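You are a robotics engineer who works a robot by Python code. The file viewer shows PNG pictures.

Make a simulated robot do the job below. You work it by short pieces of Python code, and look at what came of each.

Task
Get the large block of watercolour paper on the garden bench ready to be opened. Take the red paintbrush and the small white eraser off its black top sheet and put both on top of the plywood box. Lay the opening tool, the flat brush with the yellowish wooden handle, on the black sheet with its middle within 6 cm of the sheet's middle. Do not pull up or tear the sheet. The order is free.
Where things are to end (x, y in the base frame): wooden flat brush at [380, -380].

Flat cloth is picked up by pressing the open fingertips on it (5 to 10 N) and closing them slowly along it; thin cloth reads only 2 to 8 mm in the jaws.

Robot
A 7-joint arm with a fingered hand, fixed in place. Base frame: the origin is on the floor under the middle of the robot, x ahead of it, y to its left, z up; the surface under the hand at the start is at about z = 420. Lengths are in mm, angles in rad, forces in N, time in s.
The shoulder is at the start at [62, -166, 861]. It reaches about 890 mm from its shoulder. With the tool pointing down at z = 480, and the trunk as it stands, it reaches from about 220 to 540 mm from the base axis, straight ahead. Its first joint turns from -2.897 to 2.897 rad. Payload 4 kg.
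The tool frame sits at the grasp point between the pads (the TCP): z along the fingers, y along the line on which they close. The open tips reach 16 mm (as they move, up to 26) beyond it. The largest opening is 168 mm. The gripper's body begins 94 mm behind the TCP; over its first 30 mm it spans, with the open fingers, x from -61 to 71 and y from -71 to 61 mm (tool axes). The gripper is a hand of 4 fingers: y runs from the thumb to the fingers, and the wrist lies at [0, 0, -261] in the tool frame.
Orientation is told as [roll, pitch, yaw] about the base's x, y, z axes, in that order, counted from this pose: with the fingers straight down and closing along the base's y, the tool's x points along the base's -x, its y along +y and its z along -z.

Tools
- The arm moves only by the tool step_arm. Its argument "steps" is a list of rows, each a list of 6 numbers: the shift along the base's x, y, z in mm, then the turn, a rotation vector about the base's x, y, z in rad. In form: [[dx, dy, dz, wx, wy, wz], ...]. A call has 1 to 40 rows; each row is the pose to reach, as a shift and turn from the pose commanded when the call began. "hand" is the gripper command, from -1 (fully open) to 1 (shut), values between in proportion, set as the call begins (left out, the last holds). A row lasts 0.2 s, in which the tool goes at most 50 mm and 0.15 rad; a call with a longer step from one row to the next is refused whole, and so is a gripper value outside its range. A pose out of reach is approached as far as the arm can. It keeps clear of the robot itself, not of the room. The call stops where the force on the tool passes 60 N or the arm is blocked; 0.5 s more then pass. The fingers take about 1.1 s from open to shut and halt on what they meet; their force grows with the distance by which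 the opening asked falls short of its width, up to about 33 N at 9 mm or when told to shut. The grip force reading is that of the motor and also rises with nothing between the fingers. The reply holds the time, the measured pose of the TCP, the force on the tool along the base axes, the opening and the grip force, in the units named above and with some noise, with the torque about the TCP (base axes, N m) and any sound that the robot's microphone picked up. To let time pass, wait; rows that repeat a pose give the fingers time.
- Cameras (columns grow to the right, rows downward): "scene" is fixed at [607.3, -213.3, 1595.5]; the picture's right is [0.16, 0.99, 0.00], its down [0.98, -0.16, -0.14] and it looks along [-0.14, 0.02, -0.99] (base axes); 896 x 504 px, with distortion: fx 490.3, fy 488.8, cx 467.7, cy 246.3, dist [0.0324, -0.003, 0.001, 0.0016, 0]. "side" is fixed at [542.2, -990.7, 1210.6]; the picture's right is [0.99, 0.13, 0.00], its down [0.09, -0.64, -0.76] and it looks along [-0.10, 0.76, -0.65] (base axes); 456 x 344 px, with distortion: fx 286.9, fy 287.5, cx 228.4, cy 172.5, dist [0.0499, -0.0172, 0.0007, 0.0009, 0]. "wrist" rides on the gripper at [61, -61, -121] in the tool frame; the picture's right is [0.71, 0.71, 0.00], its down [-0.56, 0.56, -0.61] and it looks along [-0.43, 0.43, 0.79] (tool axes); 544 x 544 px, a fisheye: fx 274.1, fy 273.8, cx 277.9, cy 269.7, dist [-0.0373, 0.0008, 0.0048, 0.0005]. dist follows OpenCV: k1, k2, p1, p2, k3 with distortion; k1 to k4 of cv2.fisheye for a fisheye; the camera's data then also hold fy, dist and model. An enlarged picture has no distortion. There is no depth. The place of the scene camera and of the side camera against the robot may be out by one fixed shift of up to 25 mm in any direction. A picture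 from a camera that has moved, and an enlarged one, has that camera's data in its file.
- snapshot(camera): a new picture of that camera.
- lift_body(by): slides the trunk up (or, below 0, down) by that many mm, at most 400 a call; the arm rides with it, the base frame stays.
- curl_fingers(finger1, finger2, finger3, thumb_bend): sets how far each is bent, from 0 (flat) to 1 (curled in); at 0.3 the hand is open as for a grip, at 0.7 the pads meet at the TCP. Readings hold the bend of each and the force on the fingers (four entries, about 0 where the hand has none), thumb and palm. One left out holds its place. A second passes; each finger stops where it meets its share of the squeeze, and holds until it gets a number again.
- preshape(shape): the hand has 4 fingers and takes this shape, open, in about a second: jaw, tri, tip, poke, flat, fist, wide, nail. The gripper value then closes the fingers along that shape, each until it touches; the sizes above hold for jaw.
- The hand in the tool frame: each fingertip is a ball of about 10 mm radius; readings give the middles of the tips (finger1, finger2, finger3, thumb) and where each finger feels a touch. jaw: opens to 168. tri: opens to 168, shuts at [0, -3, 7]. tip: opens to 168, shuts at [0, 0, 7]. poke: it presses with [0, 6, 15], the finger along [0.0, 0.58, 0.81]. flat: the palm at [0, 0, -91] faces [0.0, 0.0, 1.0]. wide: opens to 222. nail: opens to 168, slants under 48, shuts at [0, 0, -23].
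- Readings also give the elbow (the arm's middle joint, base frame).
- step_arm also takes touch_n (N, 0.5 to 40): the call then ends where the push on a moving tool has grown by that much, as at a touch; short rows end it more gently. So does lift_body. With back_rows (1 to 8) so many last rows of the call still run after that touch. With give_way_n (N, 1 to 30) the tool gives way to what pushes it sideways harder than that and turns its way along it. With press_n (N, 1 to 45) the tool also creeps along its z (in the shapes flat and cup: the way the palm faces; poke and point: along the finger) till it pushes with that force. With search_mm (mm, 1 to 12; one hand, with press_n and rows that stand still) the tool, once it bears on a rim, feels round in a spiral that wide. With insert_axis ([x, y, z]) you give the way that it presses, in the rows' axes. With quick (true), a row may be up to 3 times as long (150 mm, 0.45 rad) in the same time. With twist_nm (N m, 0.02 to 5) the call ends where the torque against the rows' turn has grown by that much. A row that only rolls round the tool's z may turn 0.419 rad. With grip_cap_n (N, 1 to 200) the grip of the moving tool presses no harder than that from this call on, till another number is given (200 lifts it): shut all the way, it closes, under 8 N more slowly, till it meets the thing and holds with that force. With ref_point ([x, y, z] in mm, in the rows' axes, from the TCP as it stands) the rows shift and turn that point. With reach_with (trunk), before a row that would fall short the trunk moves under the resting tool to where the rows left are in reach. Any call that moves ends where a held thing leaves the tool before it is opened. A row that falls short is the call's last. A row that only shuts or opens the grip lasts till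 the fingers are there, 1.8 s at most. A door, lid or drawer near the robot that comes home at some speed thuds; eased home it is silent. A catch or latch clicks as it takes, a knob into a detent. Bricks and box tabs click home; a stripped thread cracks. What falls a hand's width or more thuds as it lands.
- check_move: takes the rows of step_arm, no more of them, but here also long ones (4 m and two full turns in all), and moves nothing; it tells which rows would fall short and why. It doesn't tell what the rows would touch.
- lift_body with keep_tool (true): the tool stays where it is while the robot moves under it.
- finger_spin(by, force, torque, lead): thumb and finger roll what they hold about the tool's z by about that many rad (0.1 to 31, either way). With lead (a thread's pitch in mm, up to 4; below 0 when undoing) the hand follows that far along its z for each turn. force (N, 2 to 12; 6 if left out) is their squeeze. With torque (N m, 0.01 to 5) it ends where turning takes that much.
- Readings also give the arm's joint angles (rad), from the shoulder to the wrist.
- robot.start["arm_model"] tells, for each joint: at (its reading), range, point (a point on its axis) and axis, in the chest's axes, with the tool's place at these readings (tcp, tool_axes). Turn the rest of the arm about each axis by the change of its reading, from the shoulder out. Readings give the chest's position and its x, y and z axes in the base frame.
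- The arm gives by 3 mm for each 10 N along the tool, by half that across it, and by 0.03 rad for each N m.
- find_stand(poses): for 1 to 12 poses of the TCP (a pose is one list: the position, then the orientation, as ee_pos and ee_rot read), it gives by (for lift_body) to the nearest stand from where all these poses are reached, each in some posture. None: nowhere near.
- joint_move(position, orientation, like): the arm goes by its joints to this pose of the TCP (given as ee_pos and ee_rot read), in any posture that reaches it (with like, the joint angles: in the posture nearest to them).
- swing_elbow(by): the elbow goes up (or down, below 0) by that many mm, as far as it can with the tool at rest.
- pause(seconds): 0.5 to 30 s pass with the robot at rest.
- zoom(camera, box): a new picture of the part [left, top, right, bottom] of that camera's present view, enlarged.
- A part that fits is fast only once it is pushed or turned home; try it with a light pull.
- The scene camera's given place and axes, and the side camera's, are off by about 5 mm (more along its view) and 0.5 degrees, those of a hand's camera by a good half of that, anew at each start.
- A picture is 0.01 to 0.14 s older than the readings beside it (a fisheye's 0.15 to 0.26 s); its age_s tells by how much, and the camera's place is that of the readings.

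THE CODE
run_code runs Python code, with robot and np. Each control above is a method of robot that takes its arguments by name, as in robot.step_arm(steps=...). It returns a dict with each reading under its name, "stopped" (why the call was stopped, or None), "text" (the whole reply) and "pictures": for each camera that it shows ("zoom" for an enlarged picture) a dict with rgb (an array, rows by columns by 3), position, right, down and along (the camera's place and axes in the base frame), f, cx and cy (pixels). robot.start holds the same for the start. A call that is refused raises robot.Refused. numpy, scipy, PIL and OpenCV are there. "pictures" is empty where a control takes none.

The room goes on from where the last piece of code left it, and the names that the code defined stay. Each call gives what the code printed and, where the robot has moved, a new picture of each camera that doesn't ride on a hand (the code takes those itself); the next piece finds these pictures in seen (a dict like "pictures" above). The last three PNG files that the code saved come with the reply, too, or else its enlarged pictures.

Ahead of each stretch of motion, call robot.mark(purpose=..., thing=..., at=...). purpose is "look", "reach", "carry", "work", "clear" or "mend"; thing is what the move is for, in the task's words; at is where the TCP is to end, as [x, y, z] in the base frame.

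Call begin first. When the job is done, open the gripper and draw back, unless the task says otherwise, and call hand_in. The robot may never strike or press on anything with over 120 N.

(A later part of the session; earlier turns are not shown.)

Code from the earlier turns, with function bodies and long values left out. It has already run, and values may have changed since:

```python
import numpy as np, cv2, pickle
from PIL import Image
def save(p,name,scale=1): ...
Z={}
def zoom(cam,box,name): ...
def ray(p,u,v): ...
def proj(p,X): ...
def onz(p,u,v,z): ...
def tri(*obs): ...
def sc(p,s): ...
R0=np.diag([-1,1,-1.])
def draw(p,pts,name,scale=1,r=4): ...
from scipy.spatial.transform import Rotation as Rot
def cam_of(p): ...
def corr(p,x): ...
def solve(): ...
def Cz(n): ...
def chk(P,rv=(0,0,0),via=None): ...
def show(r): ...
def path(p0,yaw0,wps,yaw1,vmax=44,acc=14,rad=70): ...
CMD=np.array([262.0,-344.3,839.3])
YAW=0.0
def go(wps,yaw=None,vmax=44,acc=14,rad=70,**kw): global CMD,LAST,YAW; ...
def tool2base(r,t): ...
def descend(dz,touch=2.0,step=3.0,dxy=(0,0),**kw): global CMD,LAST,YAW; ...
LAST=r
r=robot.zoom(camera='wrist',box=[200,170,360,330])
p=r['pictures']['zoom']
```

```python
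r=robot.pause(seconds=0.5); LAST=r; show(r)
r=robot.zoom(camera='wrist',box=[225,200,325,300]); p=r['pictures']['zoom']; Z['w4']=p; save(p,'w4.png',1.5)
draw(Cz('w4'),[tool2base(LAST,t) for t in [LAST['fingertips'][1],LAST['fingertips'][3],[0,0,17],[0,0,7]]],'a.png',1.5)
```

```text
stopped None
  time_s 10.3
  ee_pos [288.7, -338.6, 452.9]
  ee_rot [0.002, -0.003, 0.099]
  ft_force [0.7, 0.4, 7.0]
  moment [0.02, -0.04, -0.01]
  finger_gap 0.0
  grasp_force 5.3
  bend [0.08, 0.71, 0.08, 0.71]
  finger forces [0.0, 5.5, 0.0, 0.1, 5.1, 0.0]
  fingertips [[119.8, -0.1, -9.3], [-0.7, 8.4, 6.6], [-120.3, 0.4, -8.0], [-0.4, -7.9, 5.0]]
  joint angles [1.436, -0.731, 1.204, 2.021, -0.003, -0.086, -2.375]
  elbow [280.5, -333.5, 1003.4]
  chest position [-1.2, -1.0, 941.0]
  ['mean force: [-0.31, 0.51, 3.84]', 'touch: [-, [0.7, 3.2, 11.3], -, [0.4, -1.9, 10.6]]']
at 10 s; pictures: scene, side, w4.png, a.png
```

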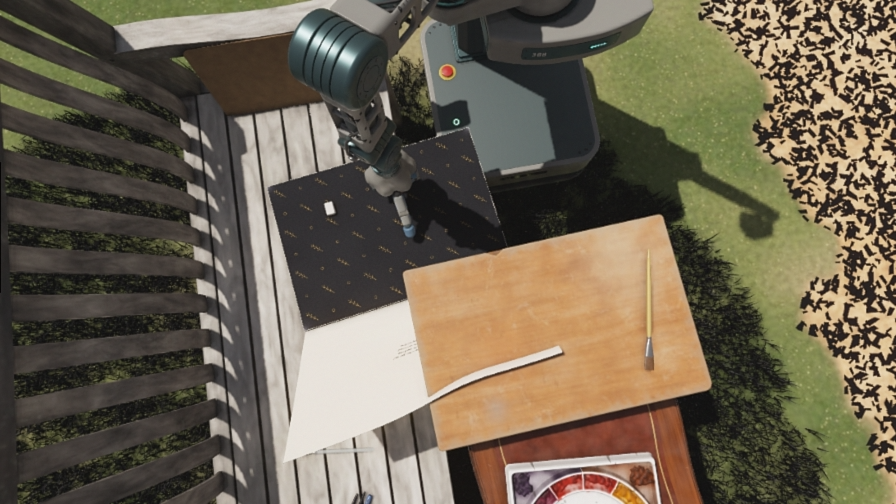

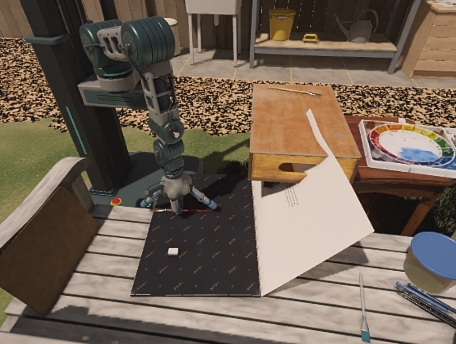

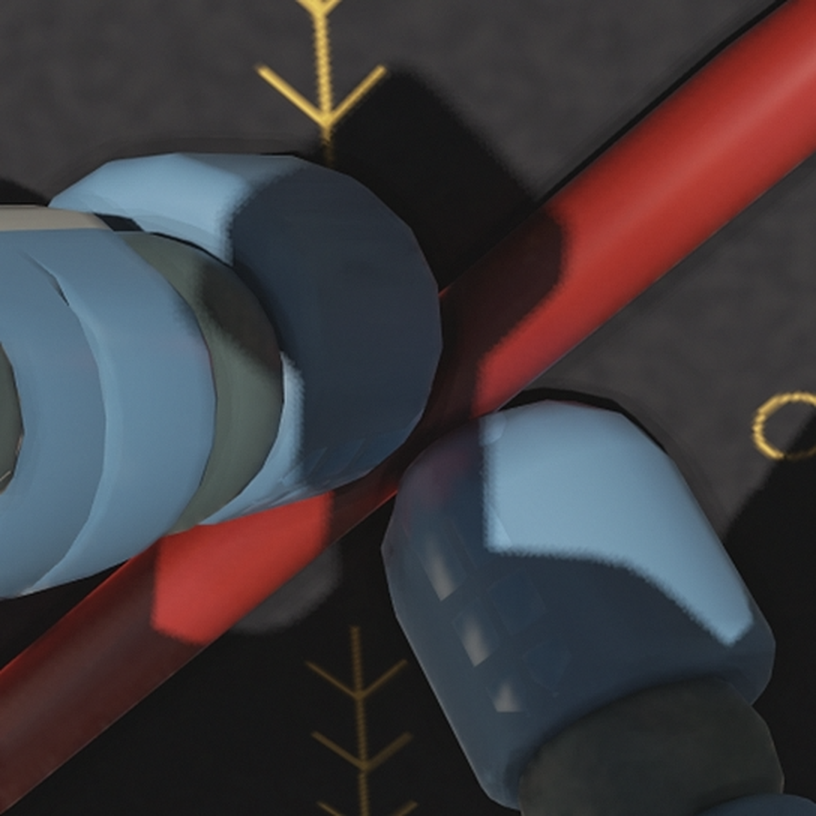

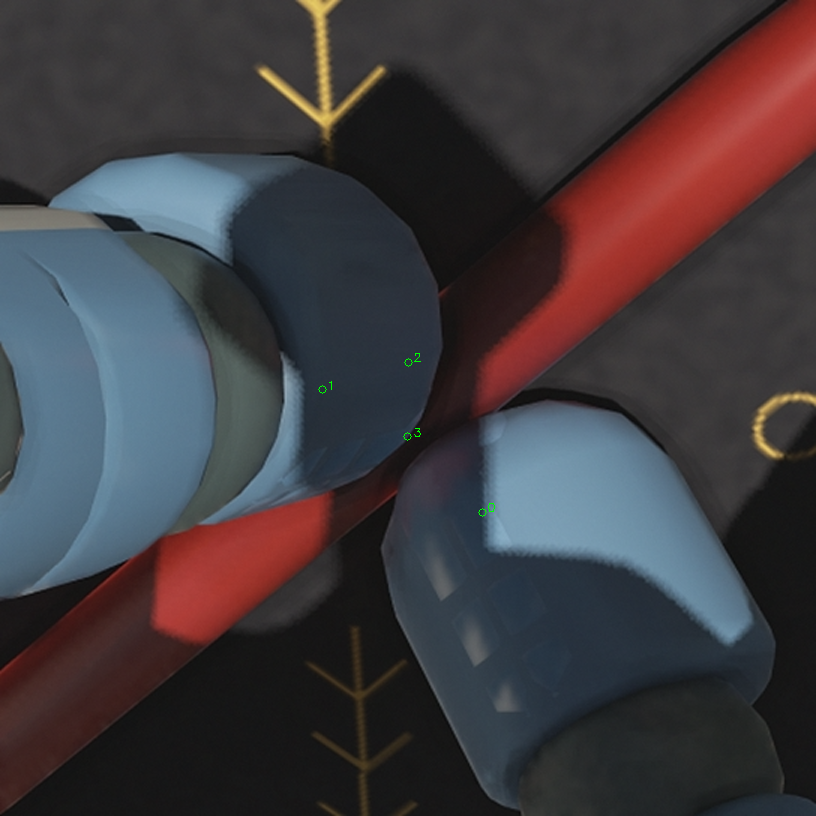

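```python
robot.mark(purpose='mend',thing='red paintbrush',at=[295,-336,430])
CMD=np.array([288.7,-337.5,450.5]); YAW=0.097
r=go([[295,-335.9,466]],vmax=8,acc=6,hand=0.5)
r=robot.preshape(shape='nail'); show(r)
r=robot.step_arm(steps=[[0,0,0,0,0,0]],hand=0.73); LAST=r; show(r)
r=robot.snapshot(camera='wrist'); Z['W4']=r['pictures']['wrist']; save(Z['W4'],'w.png',1.5)
zoom('side',[135,160,225,228],'s10'); save(Z['s10'],'s10.png',2.2)
```

```text
stopped None
  time_s 11.5
  ee_pos [295.4, -334.4, 465.7]
  ee_rot [0.0, -0.001, 0.099]
  ft_force [0.2, -0.2, 0.4]
  moment [0.02, 0.01, -0.01]
  finger_gap 41.9
  grasp_force 0.0
  bend [0.05, 0.6, 0.05, 0.6]
  finger forces [0.1, 0.1, 0.0, 0.1, 0.0, 0.0]
  fingertips [[124.3, 0.2, -12.6], [0.0, 29.8, 6.7], [-124.3, -0.9, -11.7], [-0.2, -30.9, 7.2]]
  joint angles [1.422, -0.737, 1.152, 2.056, -0.003, -0.068, -2.356]
  elbow [281.5, -325.0, 1013.7]
  chest position [-1.0, -1.3, 940.8]
  ["joints allow a turn about the tool's z of: [5.934, -0.698]"]
  stopped None
  time_s 12.4
  ee_pos [295.4, -334.5, 465.6]
  ee_rot [0.002, -0.001, 0.099]
  ft_force [-0.4, 0.0, -0.1]
  moment [-0.04, 0.02, -0.02]
  finger_gap 167.4
  grasp_force 0.0
  bend [0.05, 0.31, 0.05, 0.3]
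  finger forces [0.0, 0.0, 0.0, 0.0, 0.1, 0.1]
  fingertips [[124.3, 0.2, -12.6], [0.2, 91.3, 6.5], [-124.3, -0.9, -11.7], [0.5, -93.1, 6.9]]
  joint angles [1.422, -0.737, 1.152, 2.056, -0.003, -0.068, -2.356]
  elbow [281.5, -325.0, 1013.7]
  chest position [-1.0, -1.3, 940.8]
  []
  stopped None
  time_s 15.4
  ee_pos [295.4, -334.5, 465.6]
  ee_rot [0.002, -0.001, 0.099]
  ft_force [0.0, -0.4, 0.4]
  moment [-0.01, 0.01, 0.04]
  finger_gap 22.3
  grasp_force 0.1
  bend [0.1, 0.74, 0.1, 0.5]
  finger forces [0.0, 0.1, 0.1, 0.1, 0.1, 0.1]
  fingertips [[119.2, 0.1, -8.2], [0.4, 17.4, -26.4], [-119.8, 0.1, -7.8], [0.5, -18.5, -26.0]]
  joint angles [1.422, -0.737, 1.152, 2.056, -0.003, -0.068, -2.356]
  elbow [281.5, -325.0, 1013.7]
  chest position [-1.0, -1.3, 940.8]
  ['mean force: [0.18, -0.07, -0.05]', "joints allow a turn about the tool's z of: [5.934, -0.698]"]
s10 {'position': array([ 542.2, -990.7, 1210.6]), 'right': array([1. , 0.1, 0. ]), 'down': array([ 0.1, -0.6, -0.8]), 'along': array([-0.1,  0.8, -0.6]), 'f': 1460.0, 'cx': 473.2, 'cy': 64.4, 'age_s': 0.049, 'rgb': (347, 456, 3)}
at 15 s; pictures: scene, side, w.png, s10.png
```

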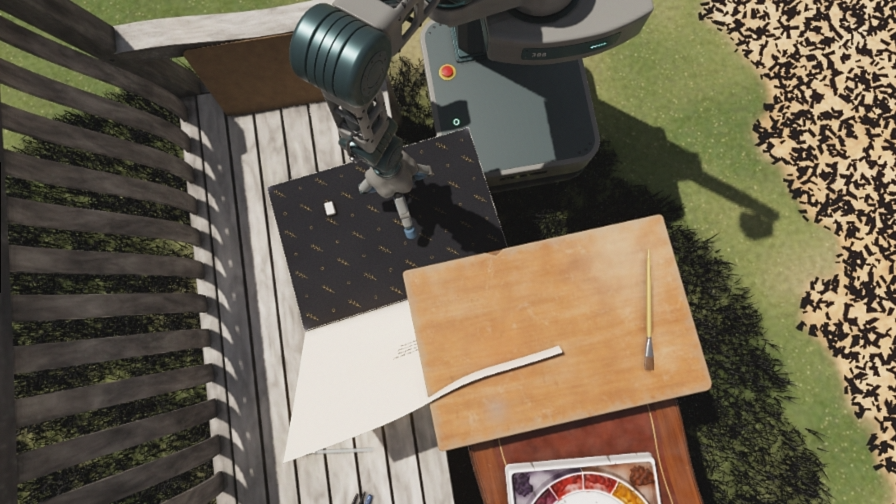

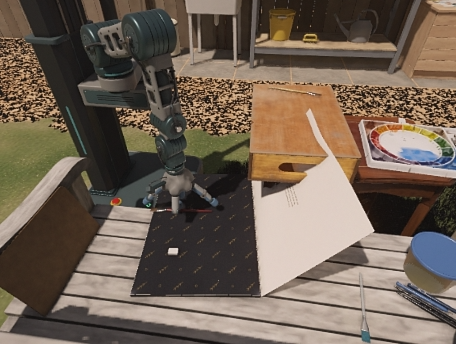

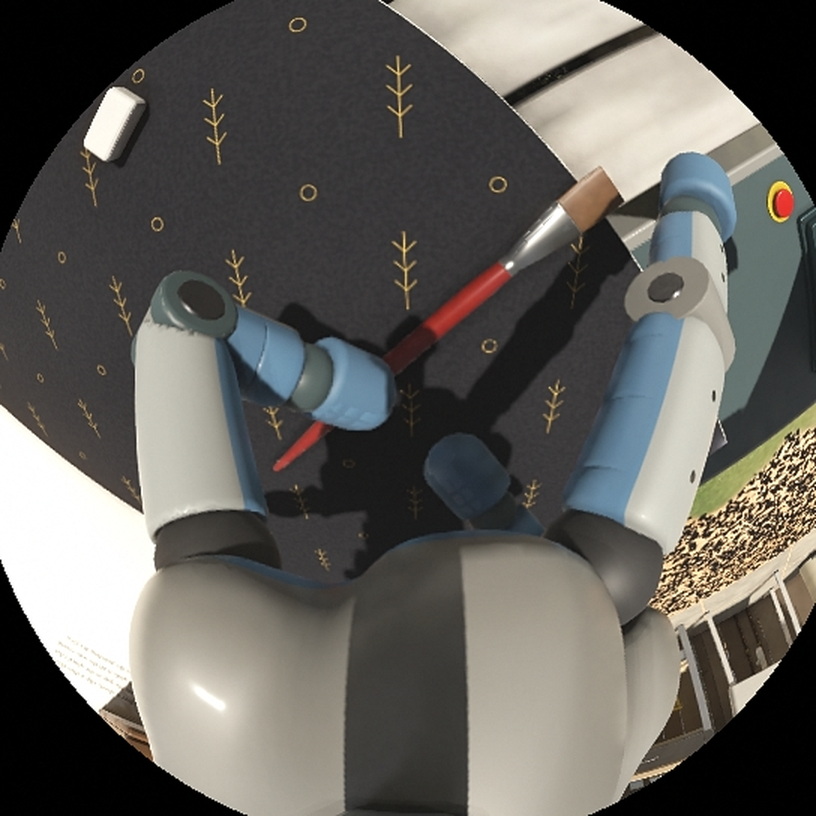

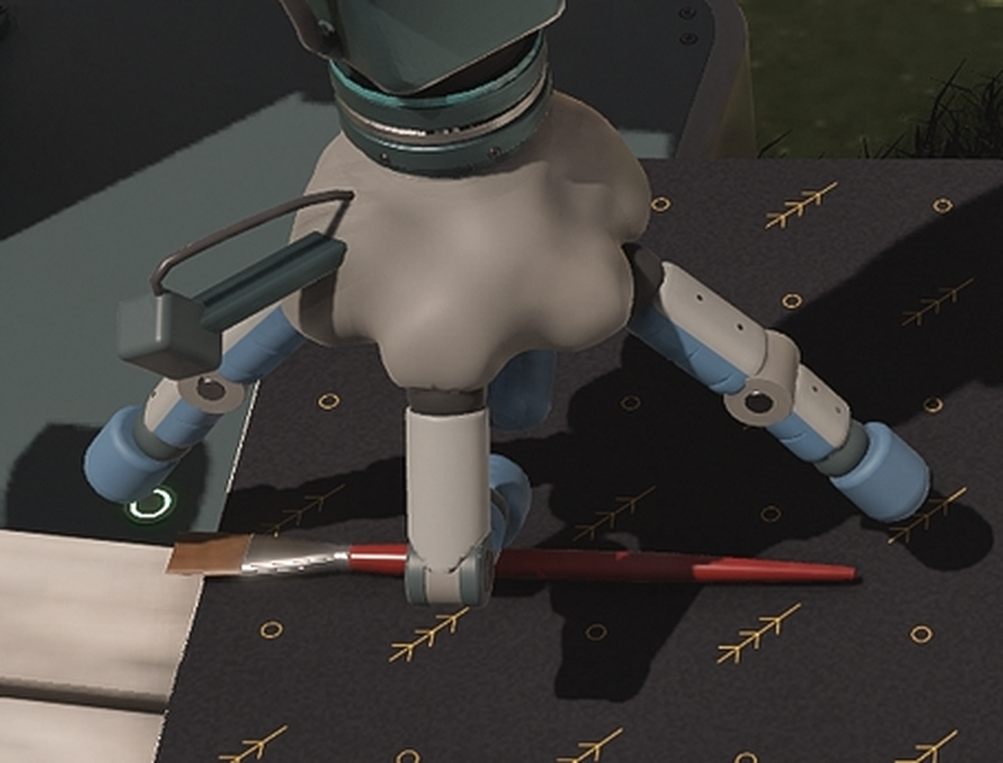

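```python
r=go([[295,-337.4,442]],vmax=10,acc=7)
r=descend(26,touch=3.0,step=2.0)
r=robot.snapshot(camera='wrist'); Z['W5']=r['pictures']['wrist']; save(Z['W5'],'w.png',1.5)
zoom('side',[135,165,225,233],'s11'); save(Z['s11'],'s11.png',2.2)
```

```text
stopped None
  time_s 16.7
  ee_pos [295.3, -337.3, 442.1]
  ee_rot [0.002, -0.001, 0.099]
  ft_force [-1.3, 0.8, -0.3]
  moment [0.01, -0.01, 0.04]
  finger_gap 21.8
  grasp_force 0.1
  bend [0.05, 0.73, 0.05, 0.49]
  finger forces [0.1, 0.0, 0.0, 0.0, 0.0, 0.0]
  fingertips [[124.6, -0.4, -13.7], [-0.5, 21.2, -22.7], [-123.9, -0.1, -12.3], [0.0, -20.6, -23.3]]
  joint angles [1.417, -0.721, 1.244, 1.981, -0.003, -0.086, -2.367]
  elbow [284.8, -331.7, 992.2]
  chest position [-1.0, -1.3, 940.8]
  ["joints allow a turn about the tool's z of: [5.934, -0.698]"]
  stopped stopped in row 10: the force on the tool changed by as much as was asked; the commanded pose now lies on the row's line, as far along as the tool got
  time_s 19.3
  ee_pos [295.3, -338.7, 426.2]
  ee_rot [0.0, -0.013, 0.098]
  ft_force [0.0, -0.3, 2.2]
  moment [0.03, -0.28, -0.02]
  finger_gap 21.8
  grasp_force 0.1
  bend [0.05, 0.73, 0.02, 0.49]
  finger forces [0.1, 0.0, 0.4, 0.0, 0.1, 0.0]
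  fingertips [[124.6, -0.4, -13.7], [-0.5, 21.2, -22.7], [-125.0, 0.4, -13.6], [0.0, -20.6, -23.3]]
  joint angles [1.414, -0.712, 1.304, 1.936, -0.009, -0.105, -2.372]
  elbow [285.7, -331.6, 977.4]
  chest position [-1.1, -1.3, 940.8]
  ['touch: [-, -, [-124.4, -0.5, -5.3], -]', "joints allow a turn about the tool's z of: [5.934, -0.698]", "stopped in row 10: the force on the tool changed by as much as was asked; the commanded pose now lies on the row's line, as far along as the tool got"]
s11 {'position': array([ 542.2, -990.7, 1210.6]), 'right': array([1. , 0.1, 0. ]), 'down': array([ 0.1, -0.6, -0.8]), 'along': array([-0.1,  0.8, -0.6]), 'f': 1460.0, 'cx': 473.2, 'cy': 39.2, 'age_s': 0.08, 'rgb': (347, 456, 3)}
at 19 s; pictures: scene, side, w.png, s11.png
```

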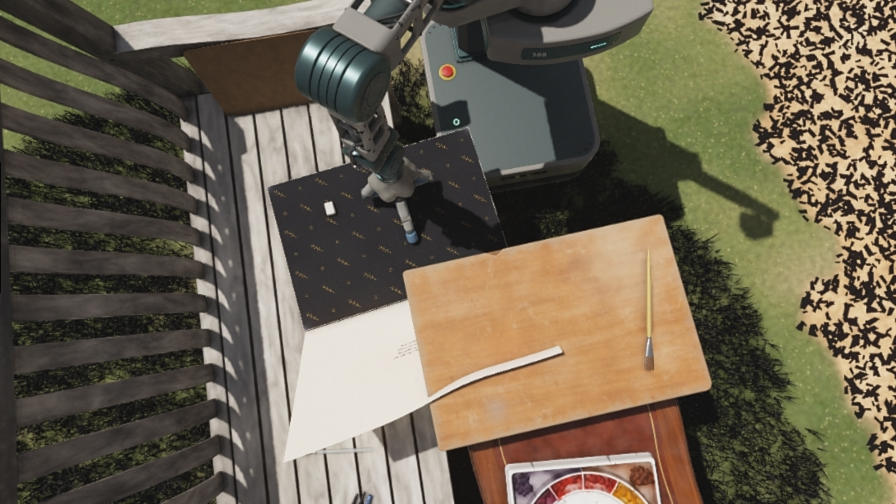

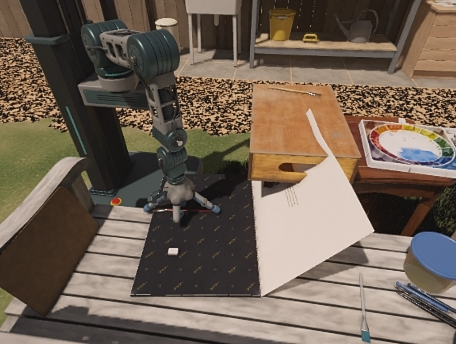

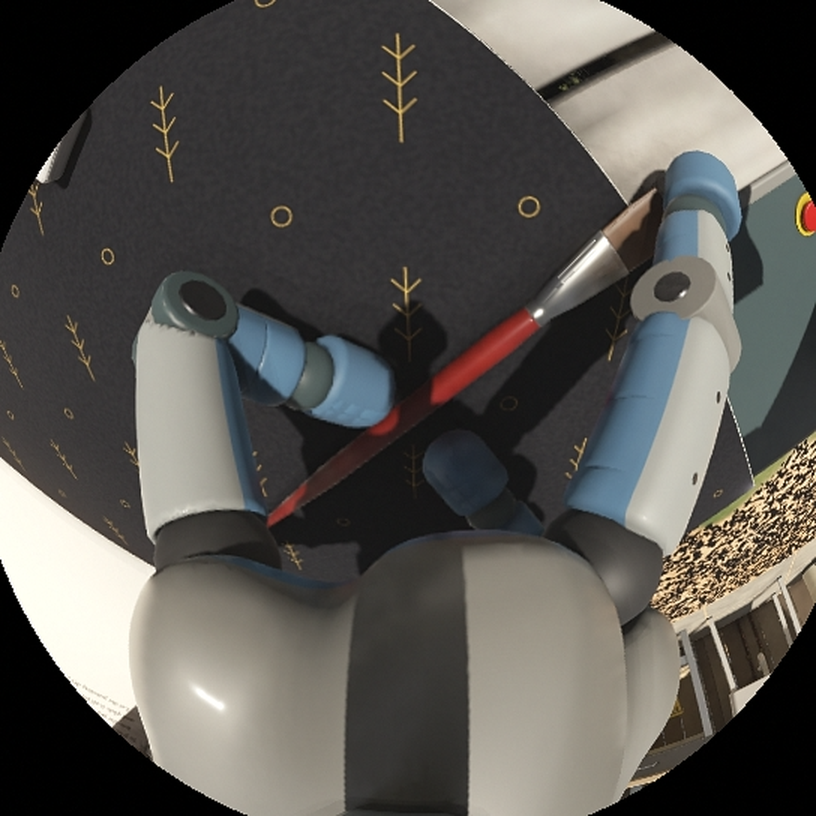

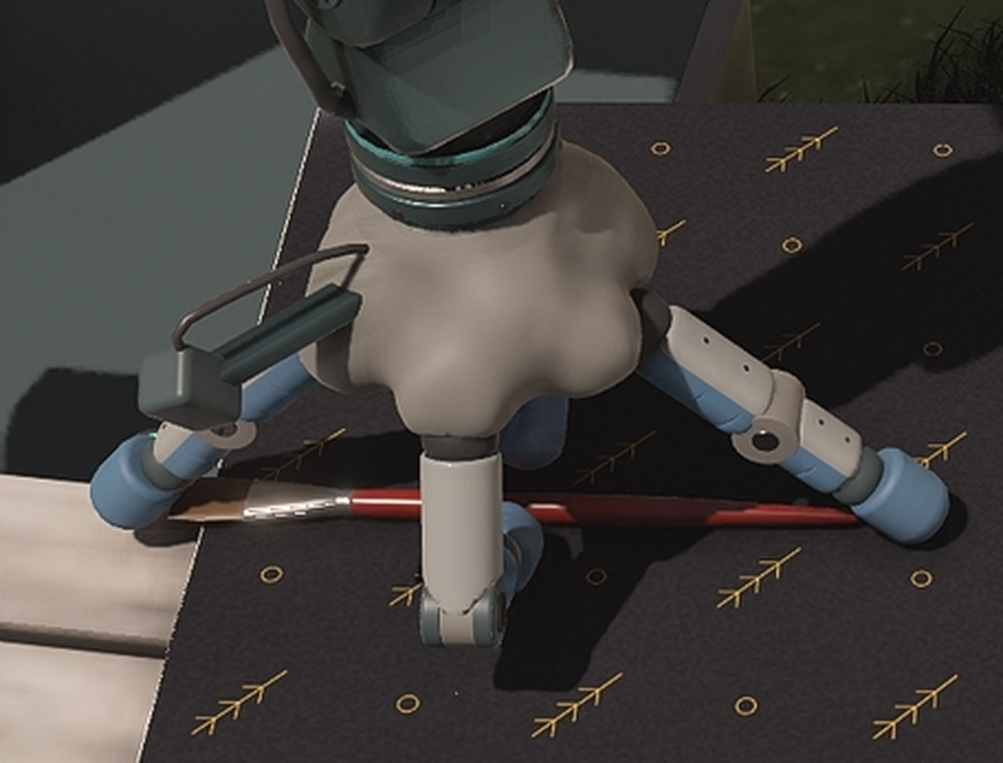

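```python
r=robot.zoom(camera='wrist',box=[180,190,380,390]); p=r['pictures']['zoom']; Z['w5']=p; save(p,'w5.png',1.5)
def Rtool(r): return Rot.from_euler('xyz',r['ee_rot']).as_matrix()@R0
def on_tool_plane(p,u,v,r,x=0.0):
    o,d=ray(p,u,v); R=Rtool(r); o=R.T@(o-np.array(r['ee_pos'])); d=R.T@d
    return o+d*(x-o[0])/d[0]
# grid in the tool's x=0 plane
im=cv2.resize(p['rgb'],None,fx=1.5,fy=1.5,interpolation=cv2.INTER_CUBIC).copy()
pc=Cz('w5')
for y in range(-50,51,10):
    for z in range(-50,1,10):
        u=(proj(pc,tool2base(LAST,[0,y,z]))+.5)*1.5-.5
        cv2.circle(im,(int(u[0]),int(u[1])),2,(0,255,0),-1); cv2.putText(im,f'{y},{z}',(int(u[0])+3,int(u[1])),0,0.33,(0,255,0),1)
Image.fromarray(im).save('a.png')
```

```text
at 19 s; pictures: w5.png, a.png
```

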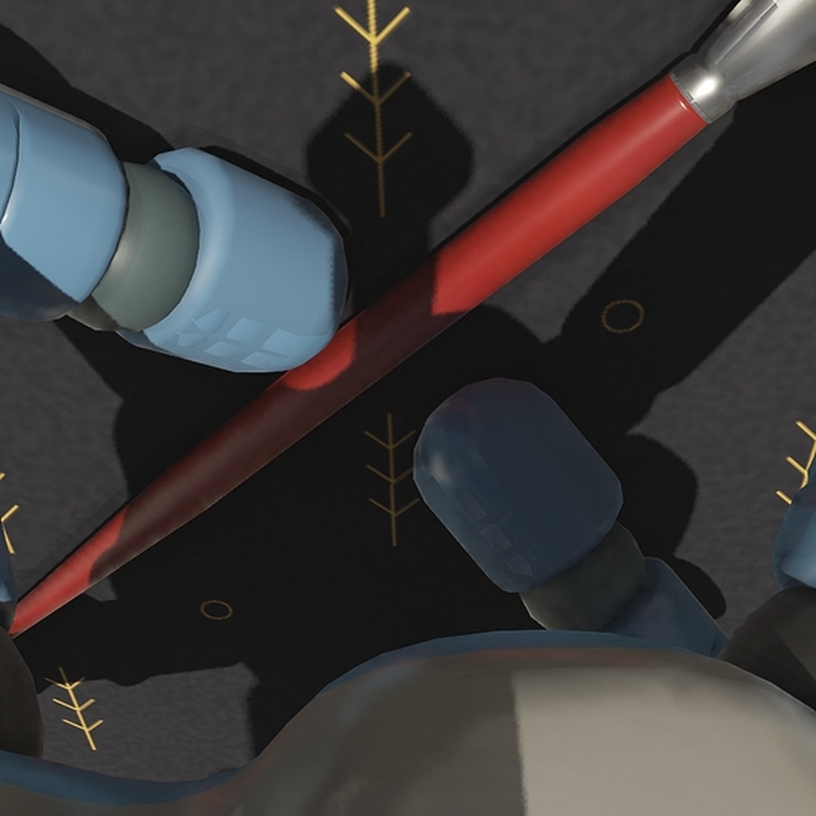

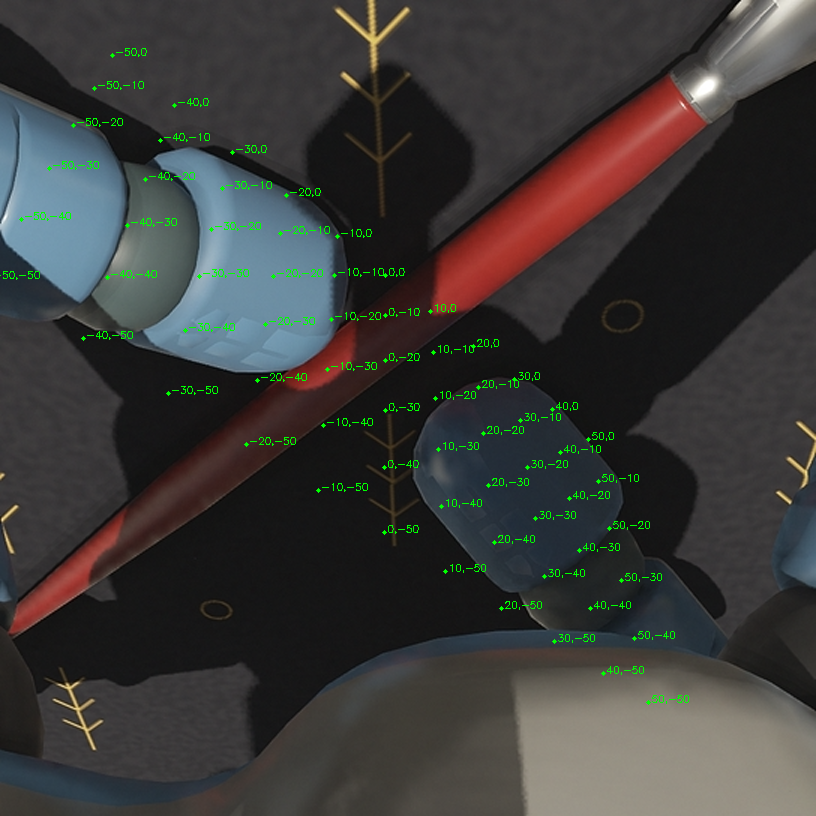

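```python
for zb in (416,420,424):
    print(zb,[onz(Cz('z4'),*u,zb) for u in [(541,0),(552,62)]], [onz(Cz('s3'),*sc(u,2),zb) for u in [(0,125),(130,135)]],[onz(Cz('w1'),*sc(u,1.5),zb) for u in [(816,330),(665,490)]])
print('near edge bottom', onz(Cz('s1'),67,317,420),onz(Cz('s1'),67,311,431), onz(Cz('s1'),67,317,416))
print('brush', [onz(Cz('w5'),*sc(u,1.5),437.5) for u in [(689,98),(440,283),(300,388),(110,548)]])
print('brush in tool plane', on_tool_plane(Cz('w5'),*sc((385,327),1.5),LAST))
print('red end',onz(Cz('s11'),*sc((165,500),2.2),435),onz(Cz('s10'),*sc((170,556),2.2),435),onz(Cz('s10'),*sc((858,573),2.2),435))
```

```text
416 [array([ 153.4, -328.3,  416. ]), array([ 187.3, -327.8,  416. ])] [array([ 125.7, -329.2,  416. ]), array([ 174.9, -327.4,  416. ])] [array([  75.3, -327.3,  416. ]), array([ 188.5, -329.6,  416. ])]
420 [array([ 155., -328.,  420.]), array([ 188.8, -327.5,  420. ])] [array([ 127.8, -332.6,  420. ]), array([ 176.8, -330.8,  420. ])] [array([  76.2, -327.9,  420. ]), array([ 188.6, -330.2,  420. ])]
424 [array([ 156.6, -327.6,  424. ]), array([ 190.3, -327.1,  424. ])] [array([ 130., -336.,  424.]), array([ 178.8, -334.3,  424. ])] [array([  77.1, -328.5,  424. ]), array([ 188.7, -330.7,  424. ])]
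near edge bottom [ 236. -653.  420.] [ 237.7 -651.   431. ] [ 234.4 -651.2  416. ]
brush [array([ 244.3, -341.9,  437.5]), array([ 284.9, -339.1,  437.5]), array([ 313.5, -337. ,  437.5]), array([ 365.5, -330.2,  437.5])]
brush in tool plane [  0.   -0.1 -12.7]
red end [ 184.4 -348.7  435. ] [ 186.1 -348.7  435. ] [ 405.  -325.6  435. ]
at 19 s; pictures: none, as the robot has not moved
```

```python
def RM(yaw,pitch=0,roll=0): return Rot.from_euler('xyz',[roll,pitch,yaw])
CR=RM(0.097)
def poses(ps,**kw):
    """ps: list of (pos,yaw,pitch[,roll]) absolute"""
    global CMD,CR,LAST
    rows=[[float(a) for a in (*(np.array(p[0],float)-CMD),*((RM(*p[1:])*CR.inv()).as_rotvec()))] for p in ps]
    r=robot.step_arm(steps=rows,**kw); LAST=r
    CR=RM(*ps[-1][1:]); CMD=np.array(ps[-1][0],float)
    if r['stopped'] is not None or 'press_n' in kw: CMD[2]=r['ee_pos'][2]
    show(r); return r
CMD=np.array([295,-337.4,426.0])
robot.mark(purpose='reach',thing='red paintbrush',at=[286,-338.6,421])
ps=[([295,-337.4,430],0.09,0),([294,-337.5,432],0.02,0),([291,-338,432],-0.07,-0.01),([288,-338.4,430],-0.13,-0.035),([286,-338.6,428],-0.14,-0.06),([286,-338.6,426],-0.14,-0.068)]
r=poses(ps)
r=descend(12,touch=2.5,step=1.5)
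r=robot.zoom(camera='wrist',box=[180,190,380,390]); p=r['pictures']['zoom']; Z['w6']=p; save(p,'w6.png',1.5)
zoom('side',[135,165,225,233],'s12'); save(Z['s12'],'s12.png',2.2)
```

```text
stopped None
  time_s 20.9
  ee_pos [285.8, -338.6, 426.3]
  ee_rot [0.001, -0.067, -0.141]
  ft_force [0.2, -0.4, 0.0]
  moment [-0.03, -0.06, 0.03]
  finger_gap 21.8
  grasp_force 0.1
  bend [0.05, 0.73, 0.04, 0.49]
  finger forces [0.0, 0.1, 0.1, 0.1, 0.0, 0.1]
  fingertips [[124.6, -0.4, -13.7], [-0.5, 21.2, -22.7], [-123.6, 0.3, -12.8], [0.0, -20.6, -23.3]]
  joint angles [1.433, -0.675, 1.309, 1.991, -0.04, -0.213, -2.194]
  elbow [273.3, -342.4, 973.6]
  chest position [-1.0, -1.3, 940.8]
  ["joints allow a turn about the tool's z of: [5.76, -0.873]"]
  stopped stopped in row 6: the force on the tool changed by as much as was asked; the commanded pose now lies on the row's line, as far along as the tool got
  time_s 22.6
  ee_pos [285.7, -339.7, 419.5]
  ee_rot [0.001, -0.071, -0.144]
  ft_force [-0.2, 1.0, 1.6]
  moment [0.0, -0.08, 0.0]
  finger_gap 21.8
  grasp_force 0.1
  bend [0.04, 0.73, 0.03, 0.49]
  finger forces [0.5, 0.1, 0.1, 0.0, 0.0, 0.0]
  fingertips [[124.6, -0.4, -13.7], [-0.5, 21.2, -22.7], [-125.5, 0.2, -13.1], [0.0, -20.6, -23.3]]
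  joint angles [1.433, -0.672, 1.33, 1.972, -0.04, -0.218, -2.196]
  elbow [273.0, -345.6, 970.6]
  chest position [-1.1, -1.3, 940.8]
  ['touch: [[123.8, -8.2, -8.6], -, -, -]', "joints allow a turn about the tool's z of: [5.76, -0.873]", "stopped in row 6: the force on the tool changed by as much as was asked; the commanded pose now lies on the row's line, as far along as the tool got"]
s12 {'position': array([ 542.2, -990.7, 1210.6]), 'right': array([1. , 0.1, 0. ]), 'down': array([ 0.1, -0.6, -0.8]), 'along': array([-0.1,  0.8, -0.6]), 'f': 1460.0, 'cx': 473.2, 'cy': 39.2, 'age_s': 0.066, 'rgb': (347, 456, 3)}
at 23 s; pictures: scene, side, w6.png, s12.png
```

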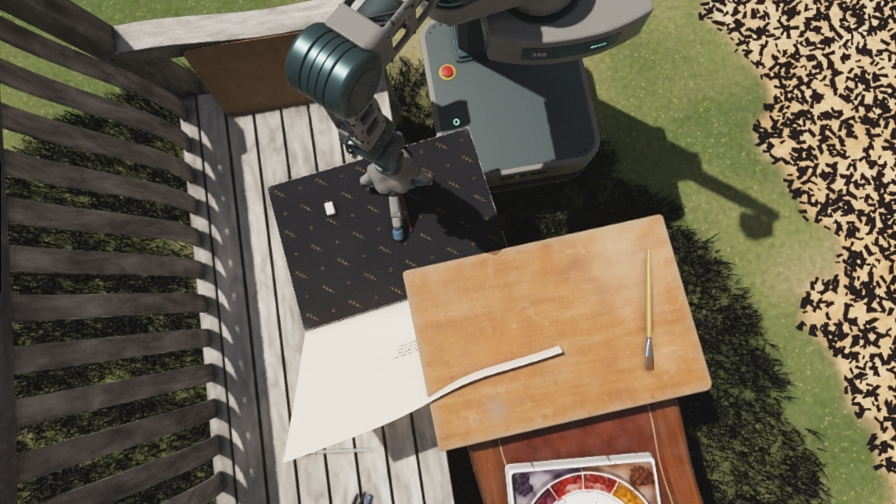

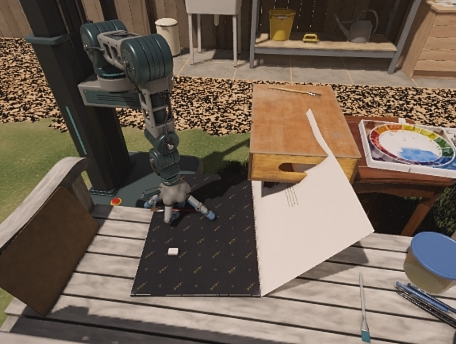

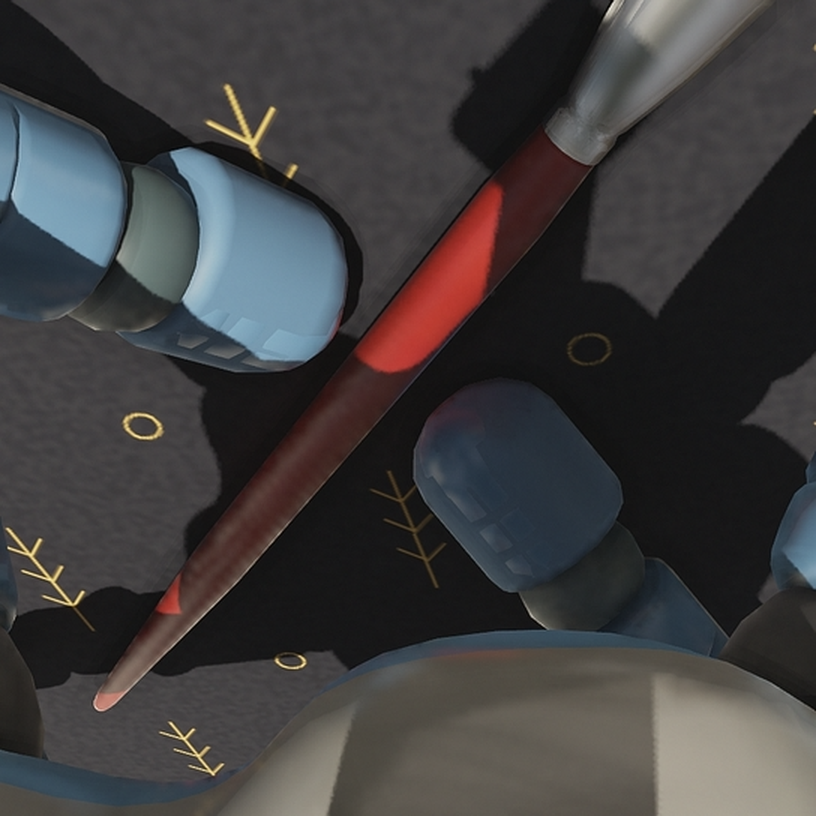

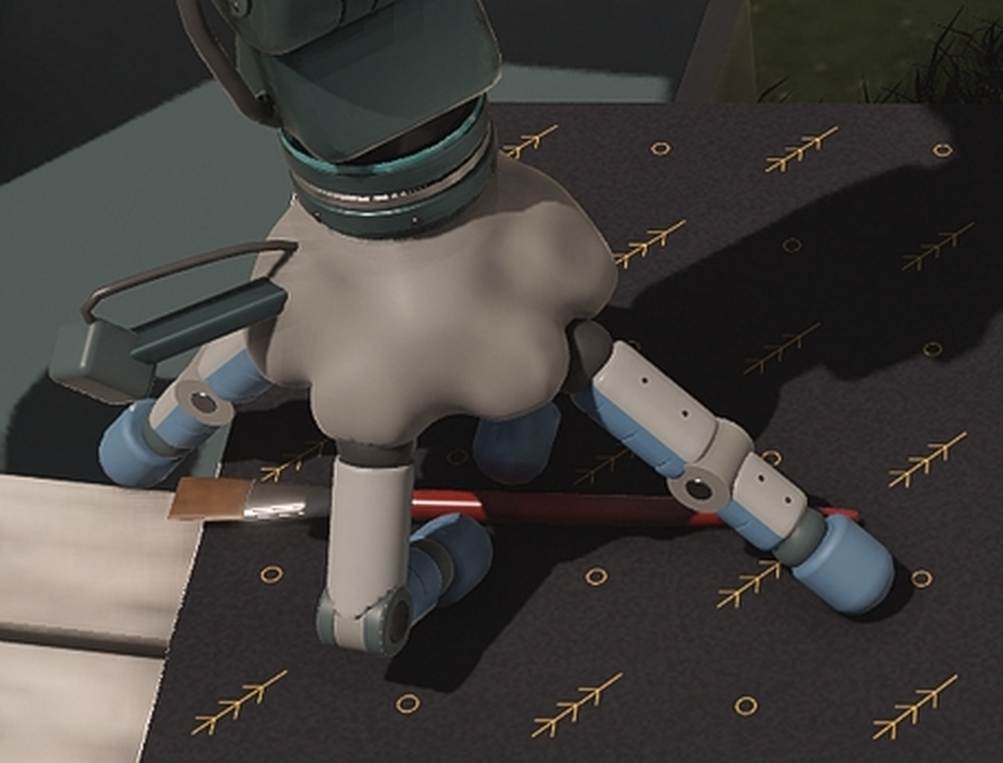

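```python
r=robot.step_arm(steps=[[0,0,0,0,0,0]]*4,hand=1.0,grip_cap_n=6,press_n=3); LAST=r; show(r)
r=robot.zoom(camera='wrist',box=[180,190,380,390]); p=r['pictures']['zoom']; Z['w7']=p; save(p,'w7.png',1.5)
```

```text
stopped None
  time_s 24.7
  ee_pos [286.6, -338.6, 420.9]
  ee_rot [-0.001, -0.072, -0.148]
  ft_force [-0.3, 3.6, 3.8]
  moment [0.02, -0.17, -0.26]
  finger_gap 3.3
  grasp_force 5.8
  bend [0.13, 0.77, 0.06, 0.57]
  finger forces [3.8, 5.1, 0.0, 0.1, 6.4, 0.1]
  fingertips [[113.9, -0.3, -6.5], [-0.1, 11.0, -24.2], [-123.4, -0.2, -12.3], [0.0, -10.3, -24.5]]
  joint angles [1.431, -0.672, 1.325, 1.979, -0.044, -0.22, -2.189]
  elbow [271.8, -345.7, 970.5]
  chest position [-1.2, -1.1, 940.8]
  ['mean force: [0.42, 2.63, 5.03]', 'touch: [[112.7, -7.9, -6.4], [-2.4, 4.7, -16.6], -, [2.6, -3.6, -18.2]]', "joints allow a turn about the tool's z of: [5.76, -0.873]"]
at 25 s; pictures: scene, side, w7.png
```

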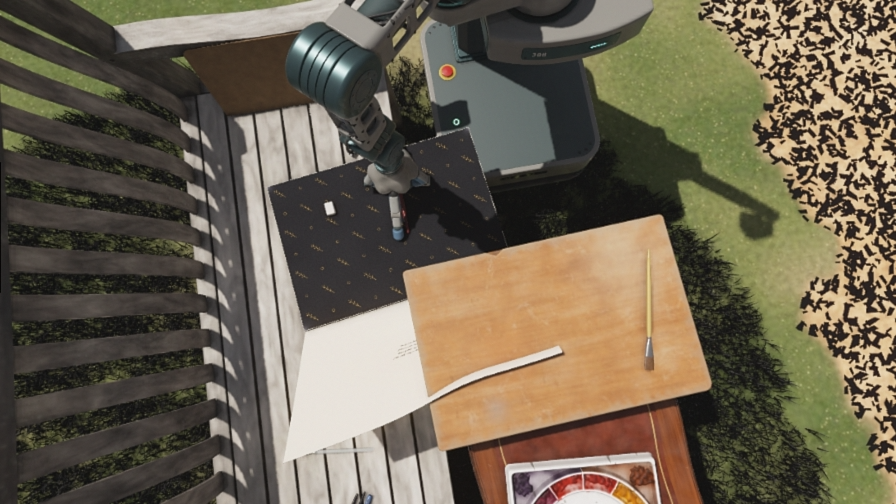

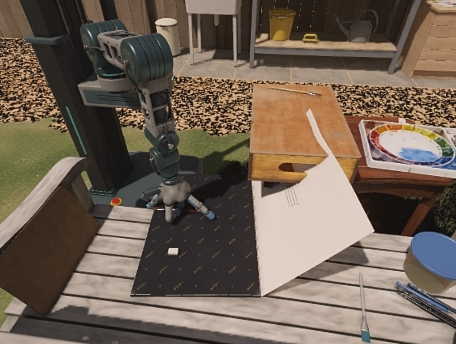

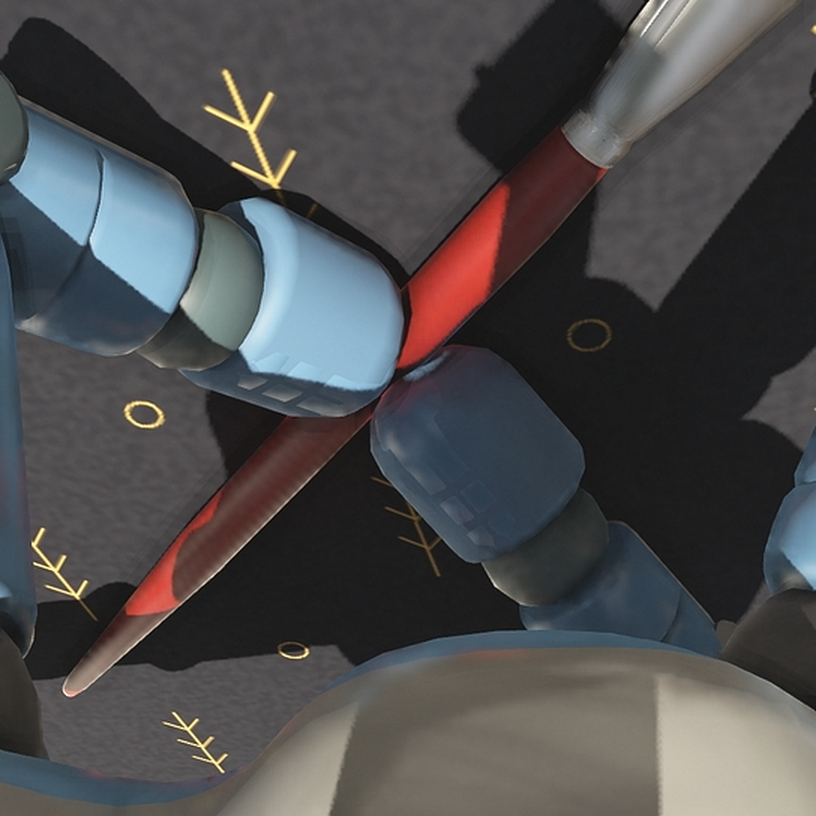

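```python
robot.mark(purpose='carry',thing='red paintbrush',at=[645,-15,708])
CMD=np.array([286,-338.6,420.0])
r=poses([([286,-338.6,420+d],-0.14,-0.068) for d in (3,8,15,23,31,37,40)])
r=robot.zoom(camera='wrist',box=[180,190,380,390]); p=r['pictures']['zoom']; Z['w8']=p; save(p,'w8.png',1.5)
zoom('side',[135,160,225,228],'s13'); save(Z['s13'],'s13.png',2.2)
```

```text
stopped None
  time_s 26.5
  ee_pos [287.7, -338.5, 460.9]
  ee_rot [-0.001, -0.07, -0.142]
  ft_force [0.2, 0.7, -0.1]
  moment [0.0, -0.03, -0.03]
  finger_gap 3.6
  grasp_force 6.5
  bend [0.24, 0.77, 0.19, 0.57]
  finger forces [0.5, 4.4, 0.0, 0.0, 5.5, 0.0]
  fingertips [[101.3, 0.1, 4.1], [-0.1, 11.0, -24.2], [-107.0, -0.2, 0.9], [0.1, -11.0, -23.9]]
  joint angles [1.436, -0.682, 1.175, 2.101, -0.038, -0.188, -2.189]
  elbow [267.9, -337.9, 1007.5]
  chest position [-1.0, -1.3, 940.8]
  ['touch: [[92.2, -9.0, -10.4], [-3.8, 4.7, -16.5], -, [2.6, -5.3, -16.4]]', "joints allow a turn about the tool's z of: [5.76, -0.873]"]
s13 {'position': array([ 542.2, -990.7, 1210.6]), 'right': array([1. , 0.1, 0. ]), 'down': array([ 0.1, -0.6, -0.8]), 'along': array([-0.1,  0.8, -0.6]), 'f': 1460.0, 'cx': 473.2, 'cy': 64.4, 'age_s': 0.088, 'rgb': (347, 456, 3)}
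at 27 s; pictures: scene, side, w8.png, s13.png
```

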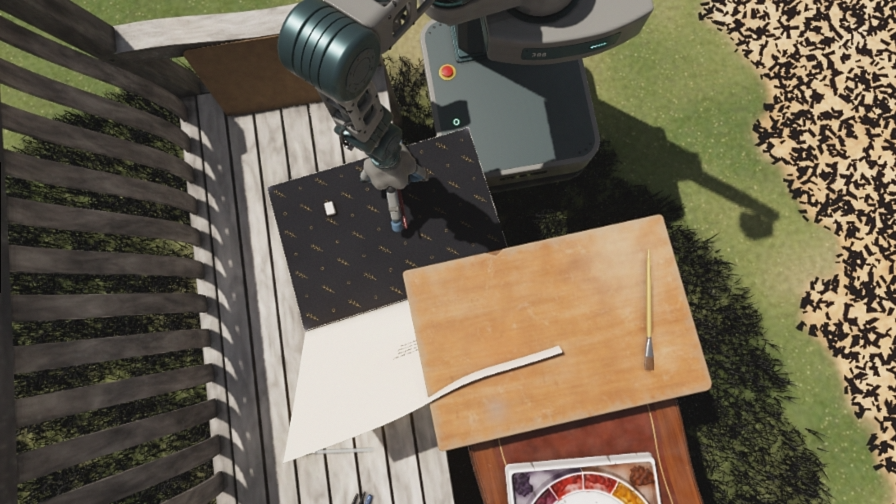

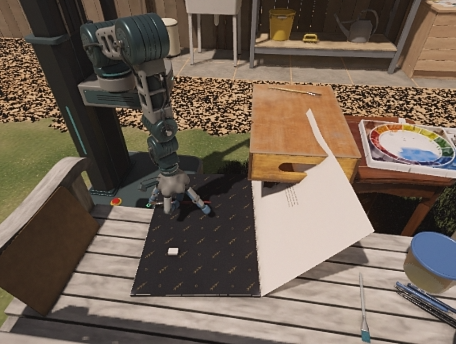

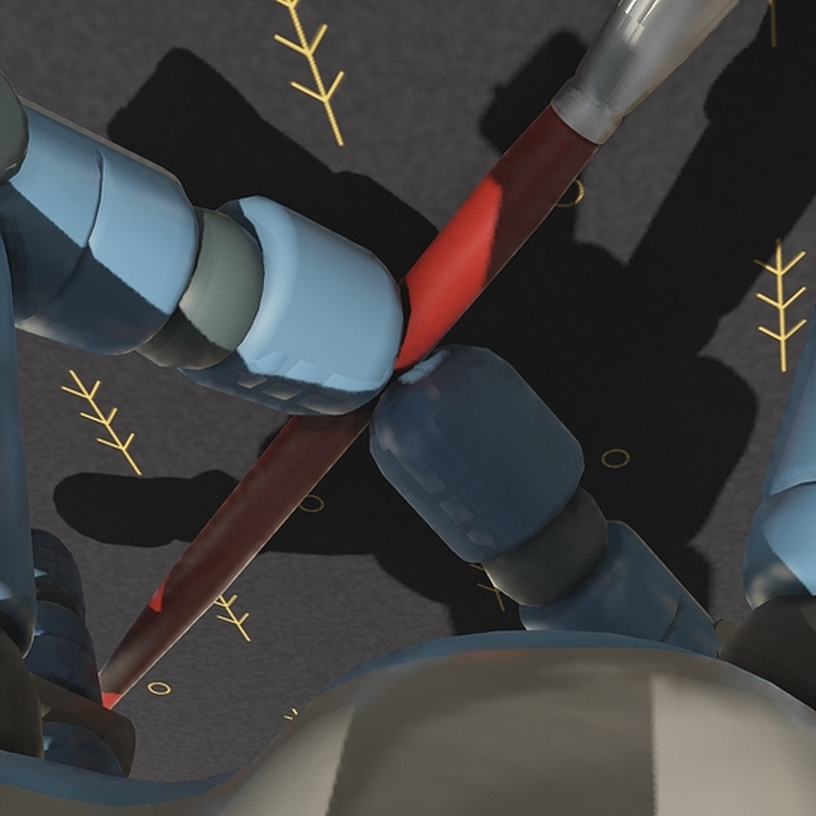

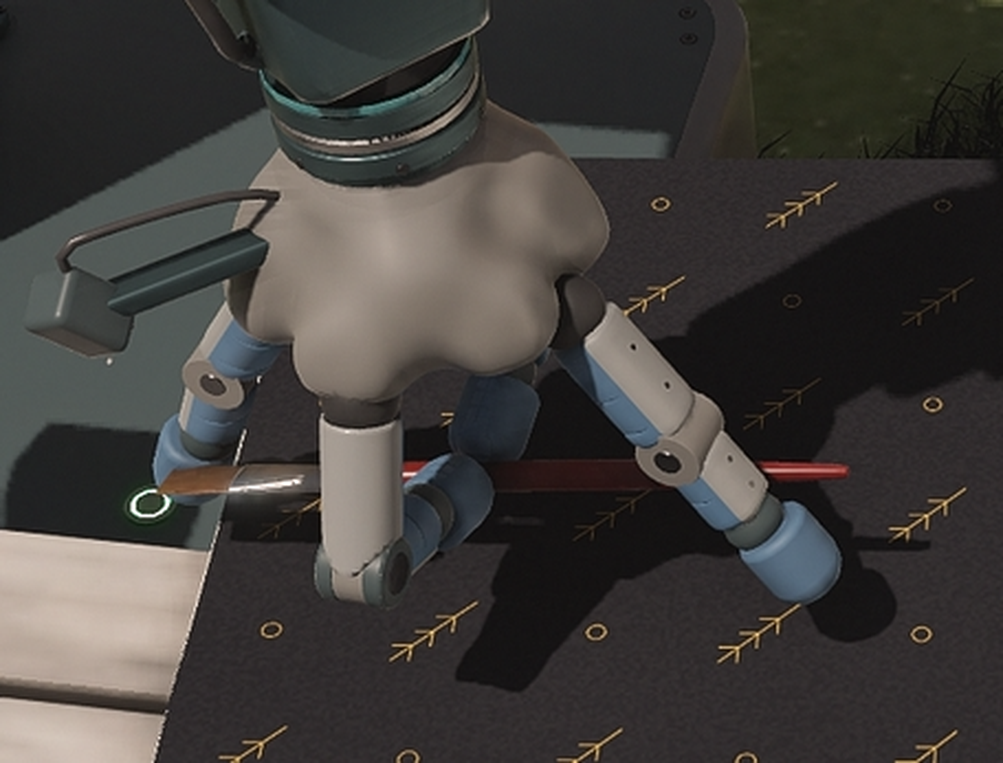

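```python
r=robot.pause(seconds=0.5); LAST=r; show(r)
```

```text
stopped None
  time_s 27.0
  ee_pos [287.7, -338.5, 460.8]
  ee_rot [-0.001, -0.07, -0.142]
  ft_force [0.2, -0.3, -0.5]
  moment [0.01, -0.01, -0.02]
  finger_gap 3.6
  grasp_force 6.6
  bend [0.24, 0.77, 0.17, 0.57]
  finger forces [0.4, 4.4, 0.0, 0.0, 5.5, 0.0]
  fingertips [[101.3, 0.1, 4.1], [-0.1, 11.0, -24.2], [-109.2, -0.8, 0.4], [0.1, -11.0, -23.9]]
  joint angles [1.436, -0.682, 1.175, 2.1, -0.038, -0.188, -2.189]
  elbow [267.9, -337.9, 1007.5]
  chest position [-1.0, -1.3, 940.8]
  ['mean force: [0.14, 0.16, 0.13]', 'touch: [[92.1, -7.7, -10.8], [-4.9, 5.2, -17.5], -, [3.9, -5.7, -17.1]]']
at 27 s; pictures: scene, side
```

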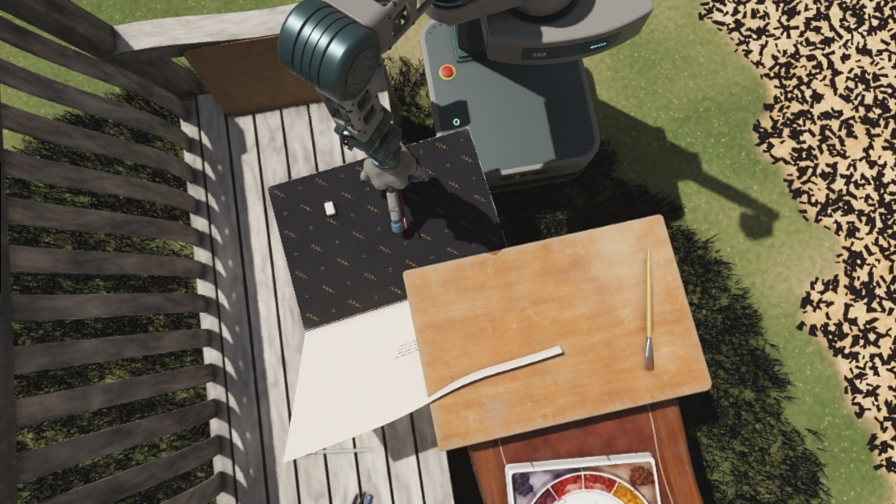

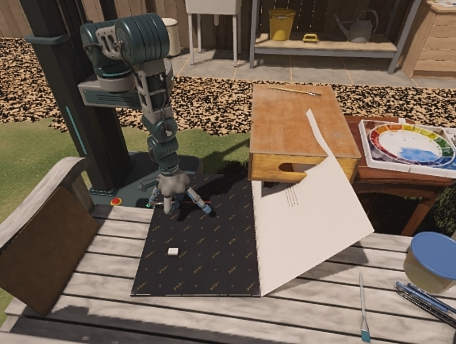

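```python
def flow(wps,yaw,pitch=0,roll=0,vmax=44,acc=14,rad=70,check=False,turn=(0,1),**kw):
    rows=np.array(path(CMD,0,wps,0,vmax,acc,rad))
    P=rows[:,:3]+CMD
    s=np.cumsum(np.linalg.norm(np.diff(np.vstack([CMD,P]),axis=0),axis=1)); s/=s[-1]
    s=np.clip((s-turn[0])/(turn[1]-turn[0]),0,1)
    r0,p0,y0=CR.as_euler('xyz')
    ps=[(P[i],y0+(yaw-y0)*s[i],p0+(pitch-p0)*s[i],r0+(roll-r0)*s[i]) for i in range(len(P))]
    if check:
        rows=[[float(a) for a in (*(np.array(p[0],float)-CMD),*((RM(*p[1:])*CR.inv()).as_rotvec()))] for p in ps]
        print(len(rows),robot.check_move(steps=rows)['text']); return ps
    return poses(ps,**kw)
for a,b in [((176,148),(69,220)),((243,471),(365,235)),((643,44),(79,36)),((729,357),(285,42))]:
    print('box',tri((Cz('z3'),*a),(Cz('s2'),*b)))
wps=[[310,-310,775],[640,-30,785],[640,-30,742]]
ps=flow(wps,-0.14,0,vmax=40,acc=10,rad=110,check=True)
for p in ps: print(p[0],end=' ')
```

```text
box (array([ 525.3, -326.4,  704.7]), [0.2991084910019978, 0.29910849100215925])
box (array([ 837.2, -311.2,  705.7]), [0.39195222798401824, 0.39195222798419954])
box (array([502.5, 152.7, 706.6]), [0.04795348234225839, 0.04795348234204196])
box (array([813.9, 162.5, 711.7]), [0.05943933880566607, 0.059439338805911415])
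23 every row is in reach
fingertips at the last pose, as now bent (base frame): [[541.0, -16.0, 739.0], [642.0, -19.0, 767.0], [749.0, -45.0, 743.0], [639.0, -41.0, 767.0]]
[ 286.5 -338.   466.6] [ 287.7 -336.5  482.6] [ 289.7 -334.2  508.1] [ 292.3 -331.1  543. ] [ 295.2 -327.6  580.7] [ 298.1 -324.2  618.4] [ 300.9 -320.8  656.1] [ 305.4 -316.1  693.5] [ 316.4 -305.8  728.2] [ 335.8 -288.6  755.6] [ 361.7 -266.3  771.7] [ 390.2 -241.9  777.3] [ 419.2 -217.4  778.3] [ 448.1 -192.8  779.2] [ 477.1 -168.2  780.1] [ 506.  -143.7  780.9] [ 535.  -119.1  781.8] [563.9 -94.5 782.6] [592.9 -70.  781.4] [619.3 -47.6 775.7] [636.2 -33.2 763.5] [640.  -30.  748.6] [640. -30. 742.]
at 27 s; pictures: scene, side
```

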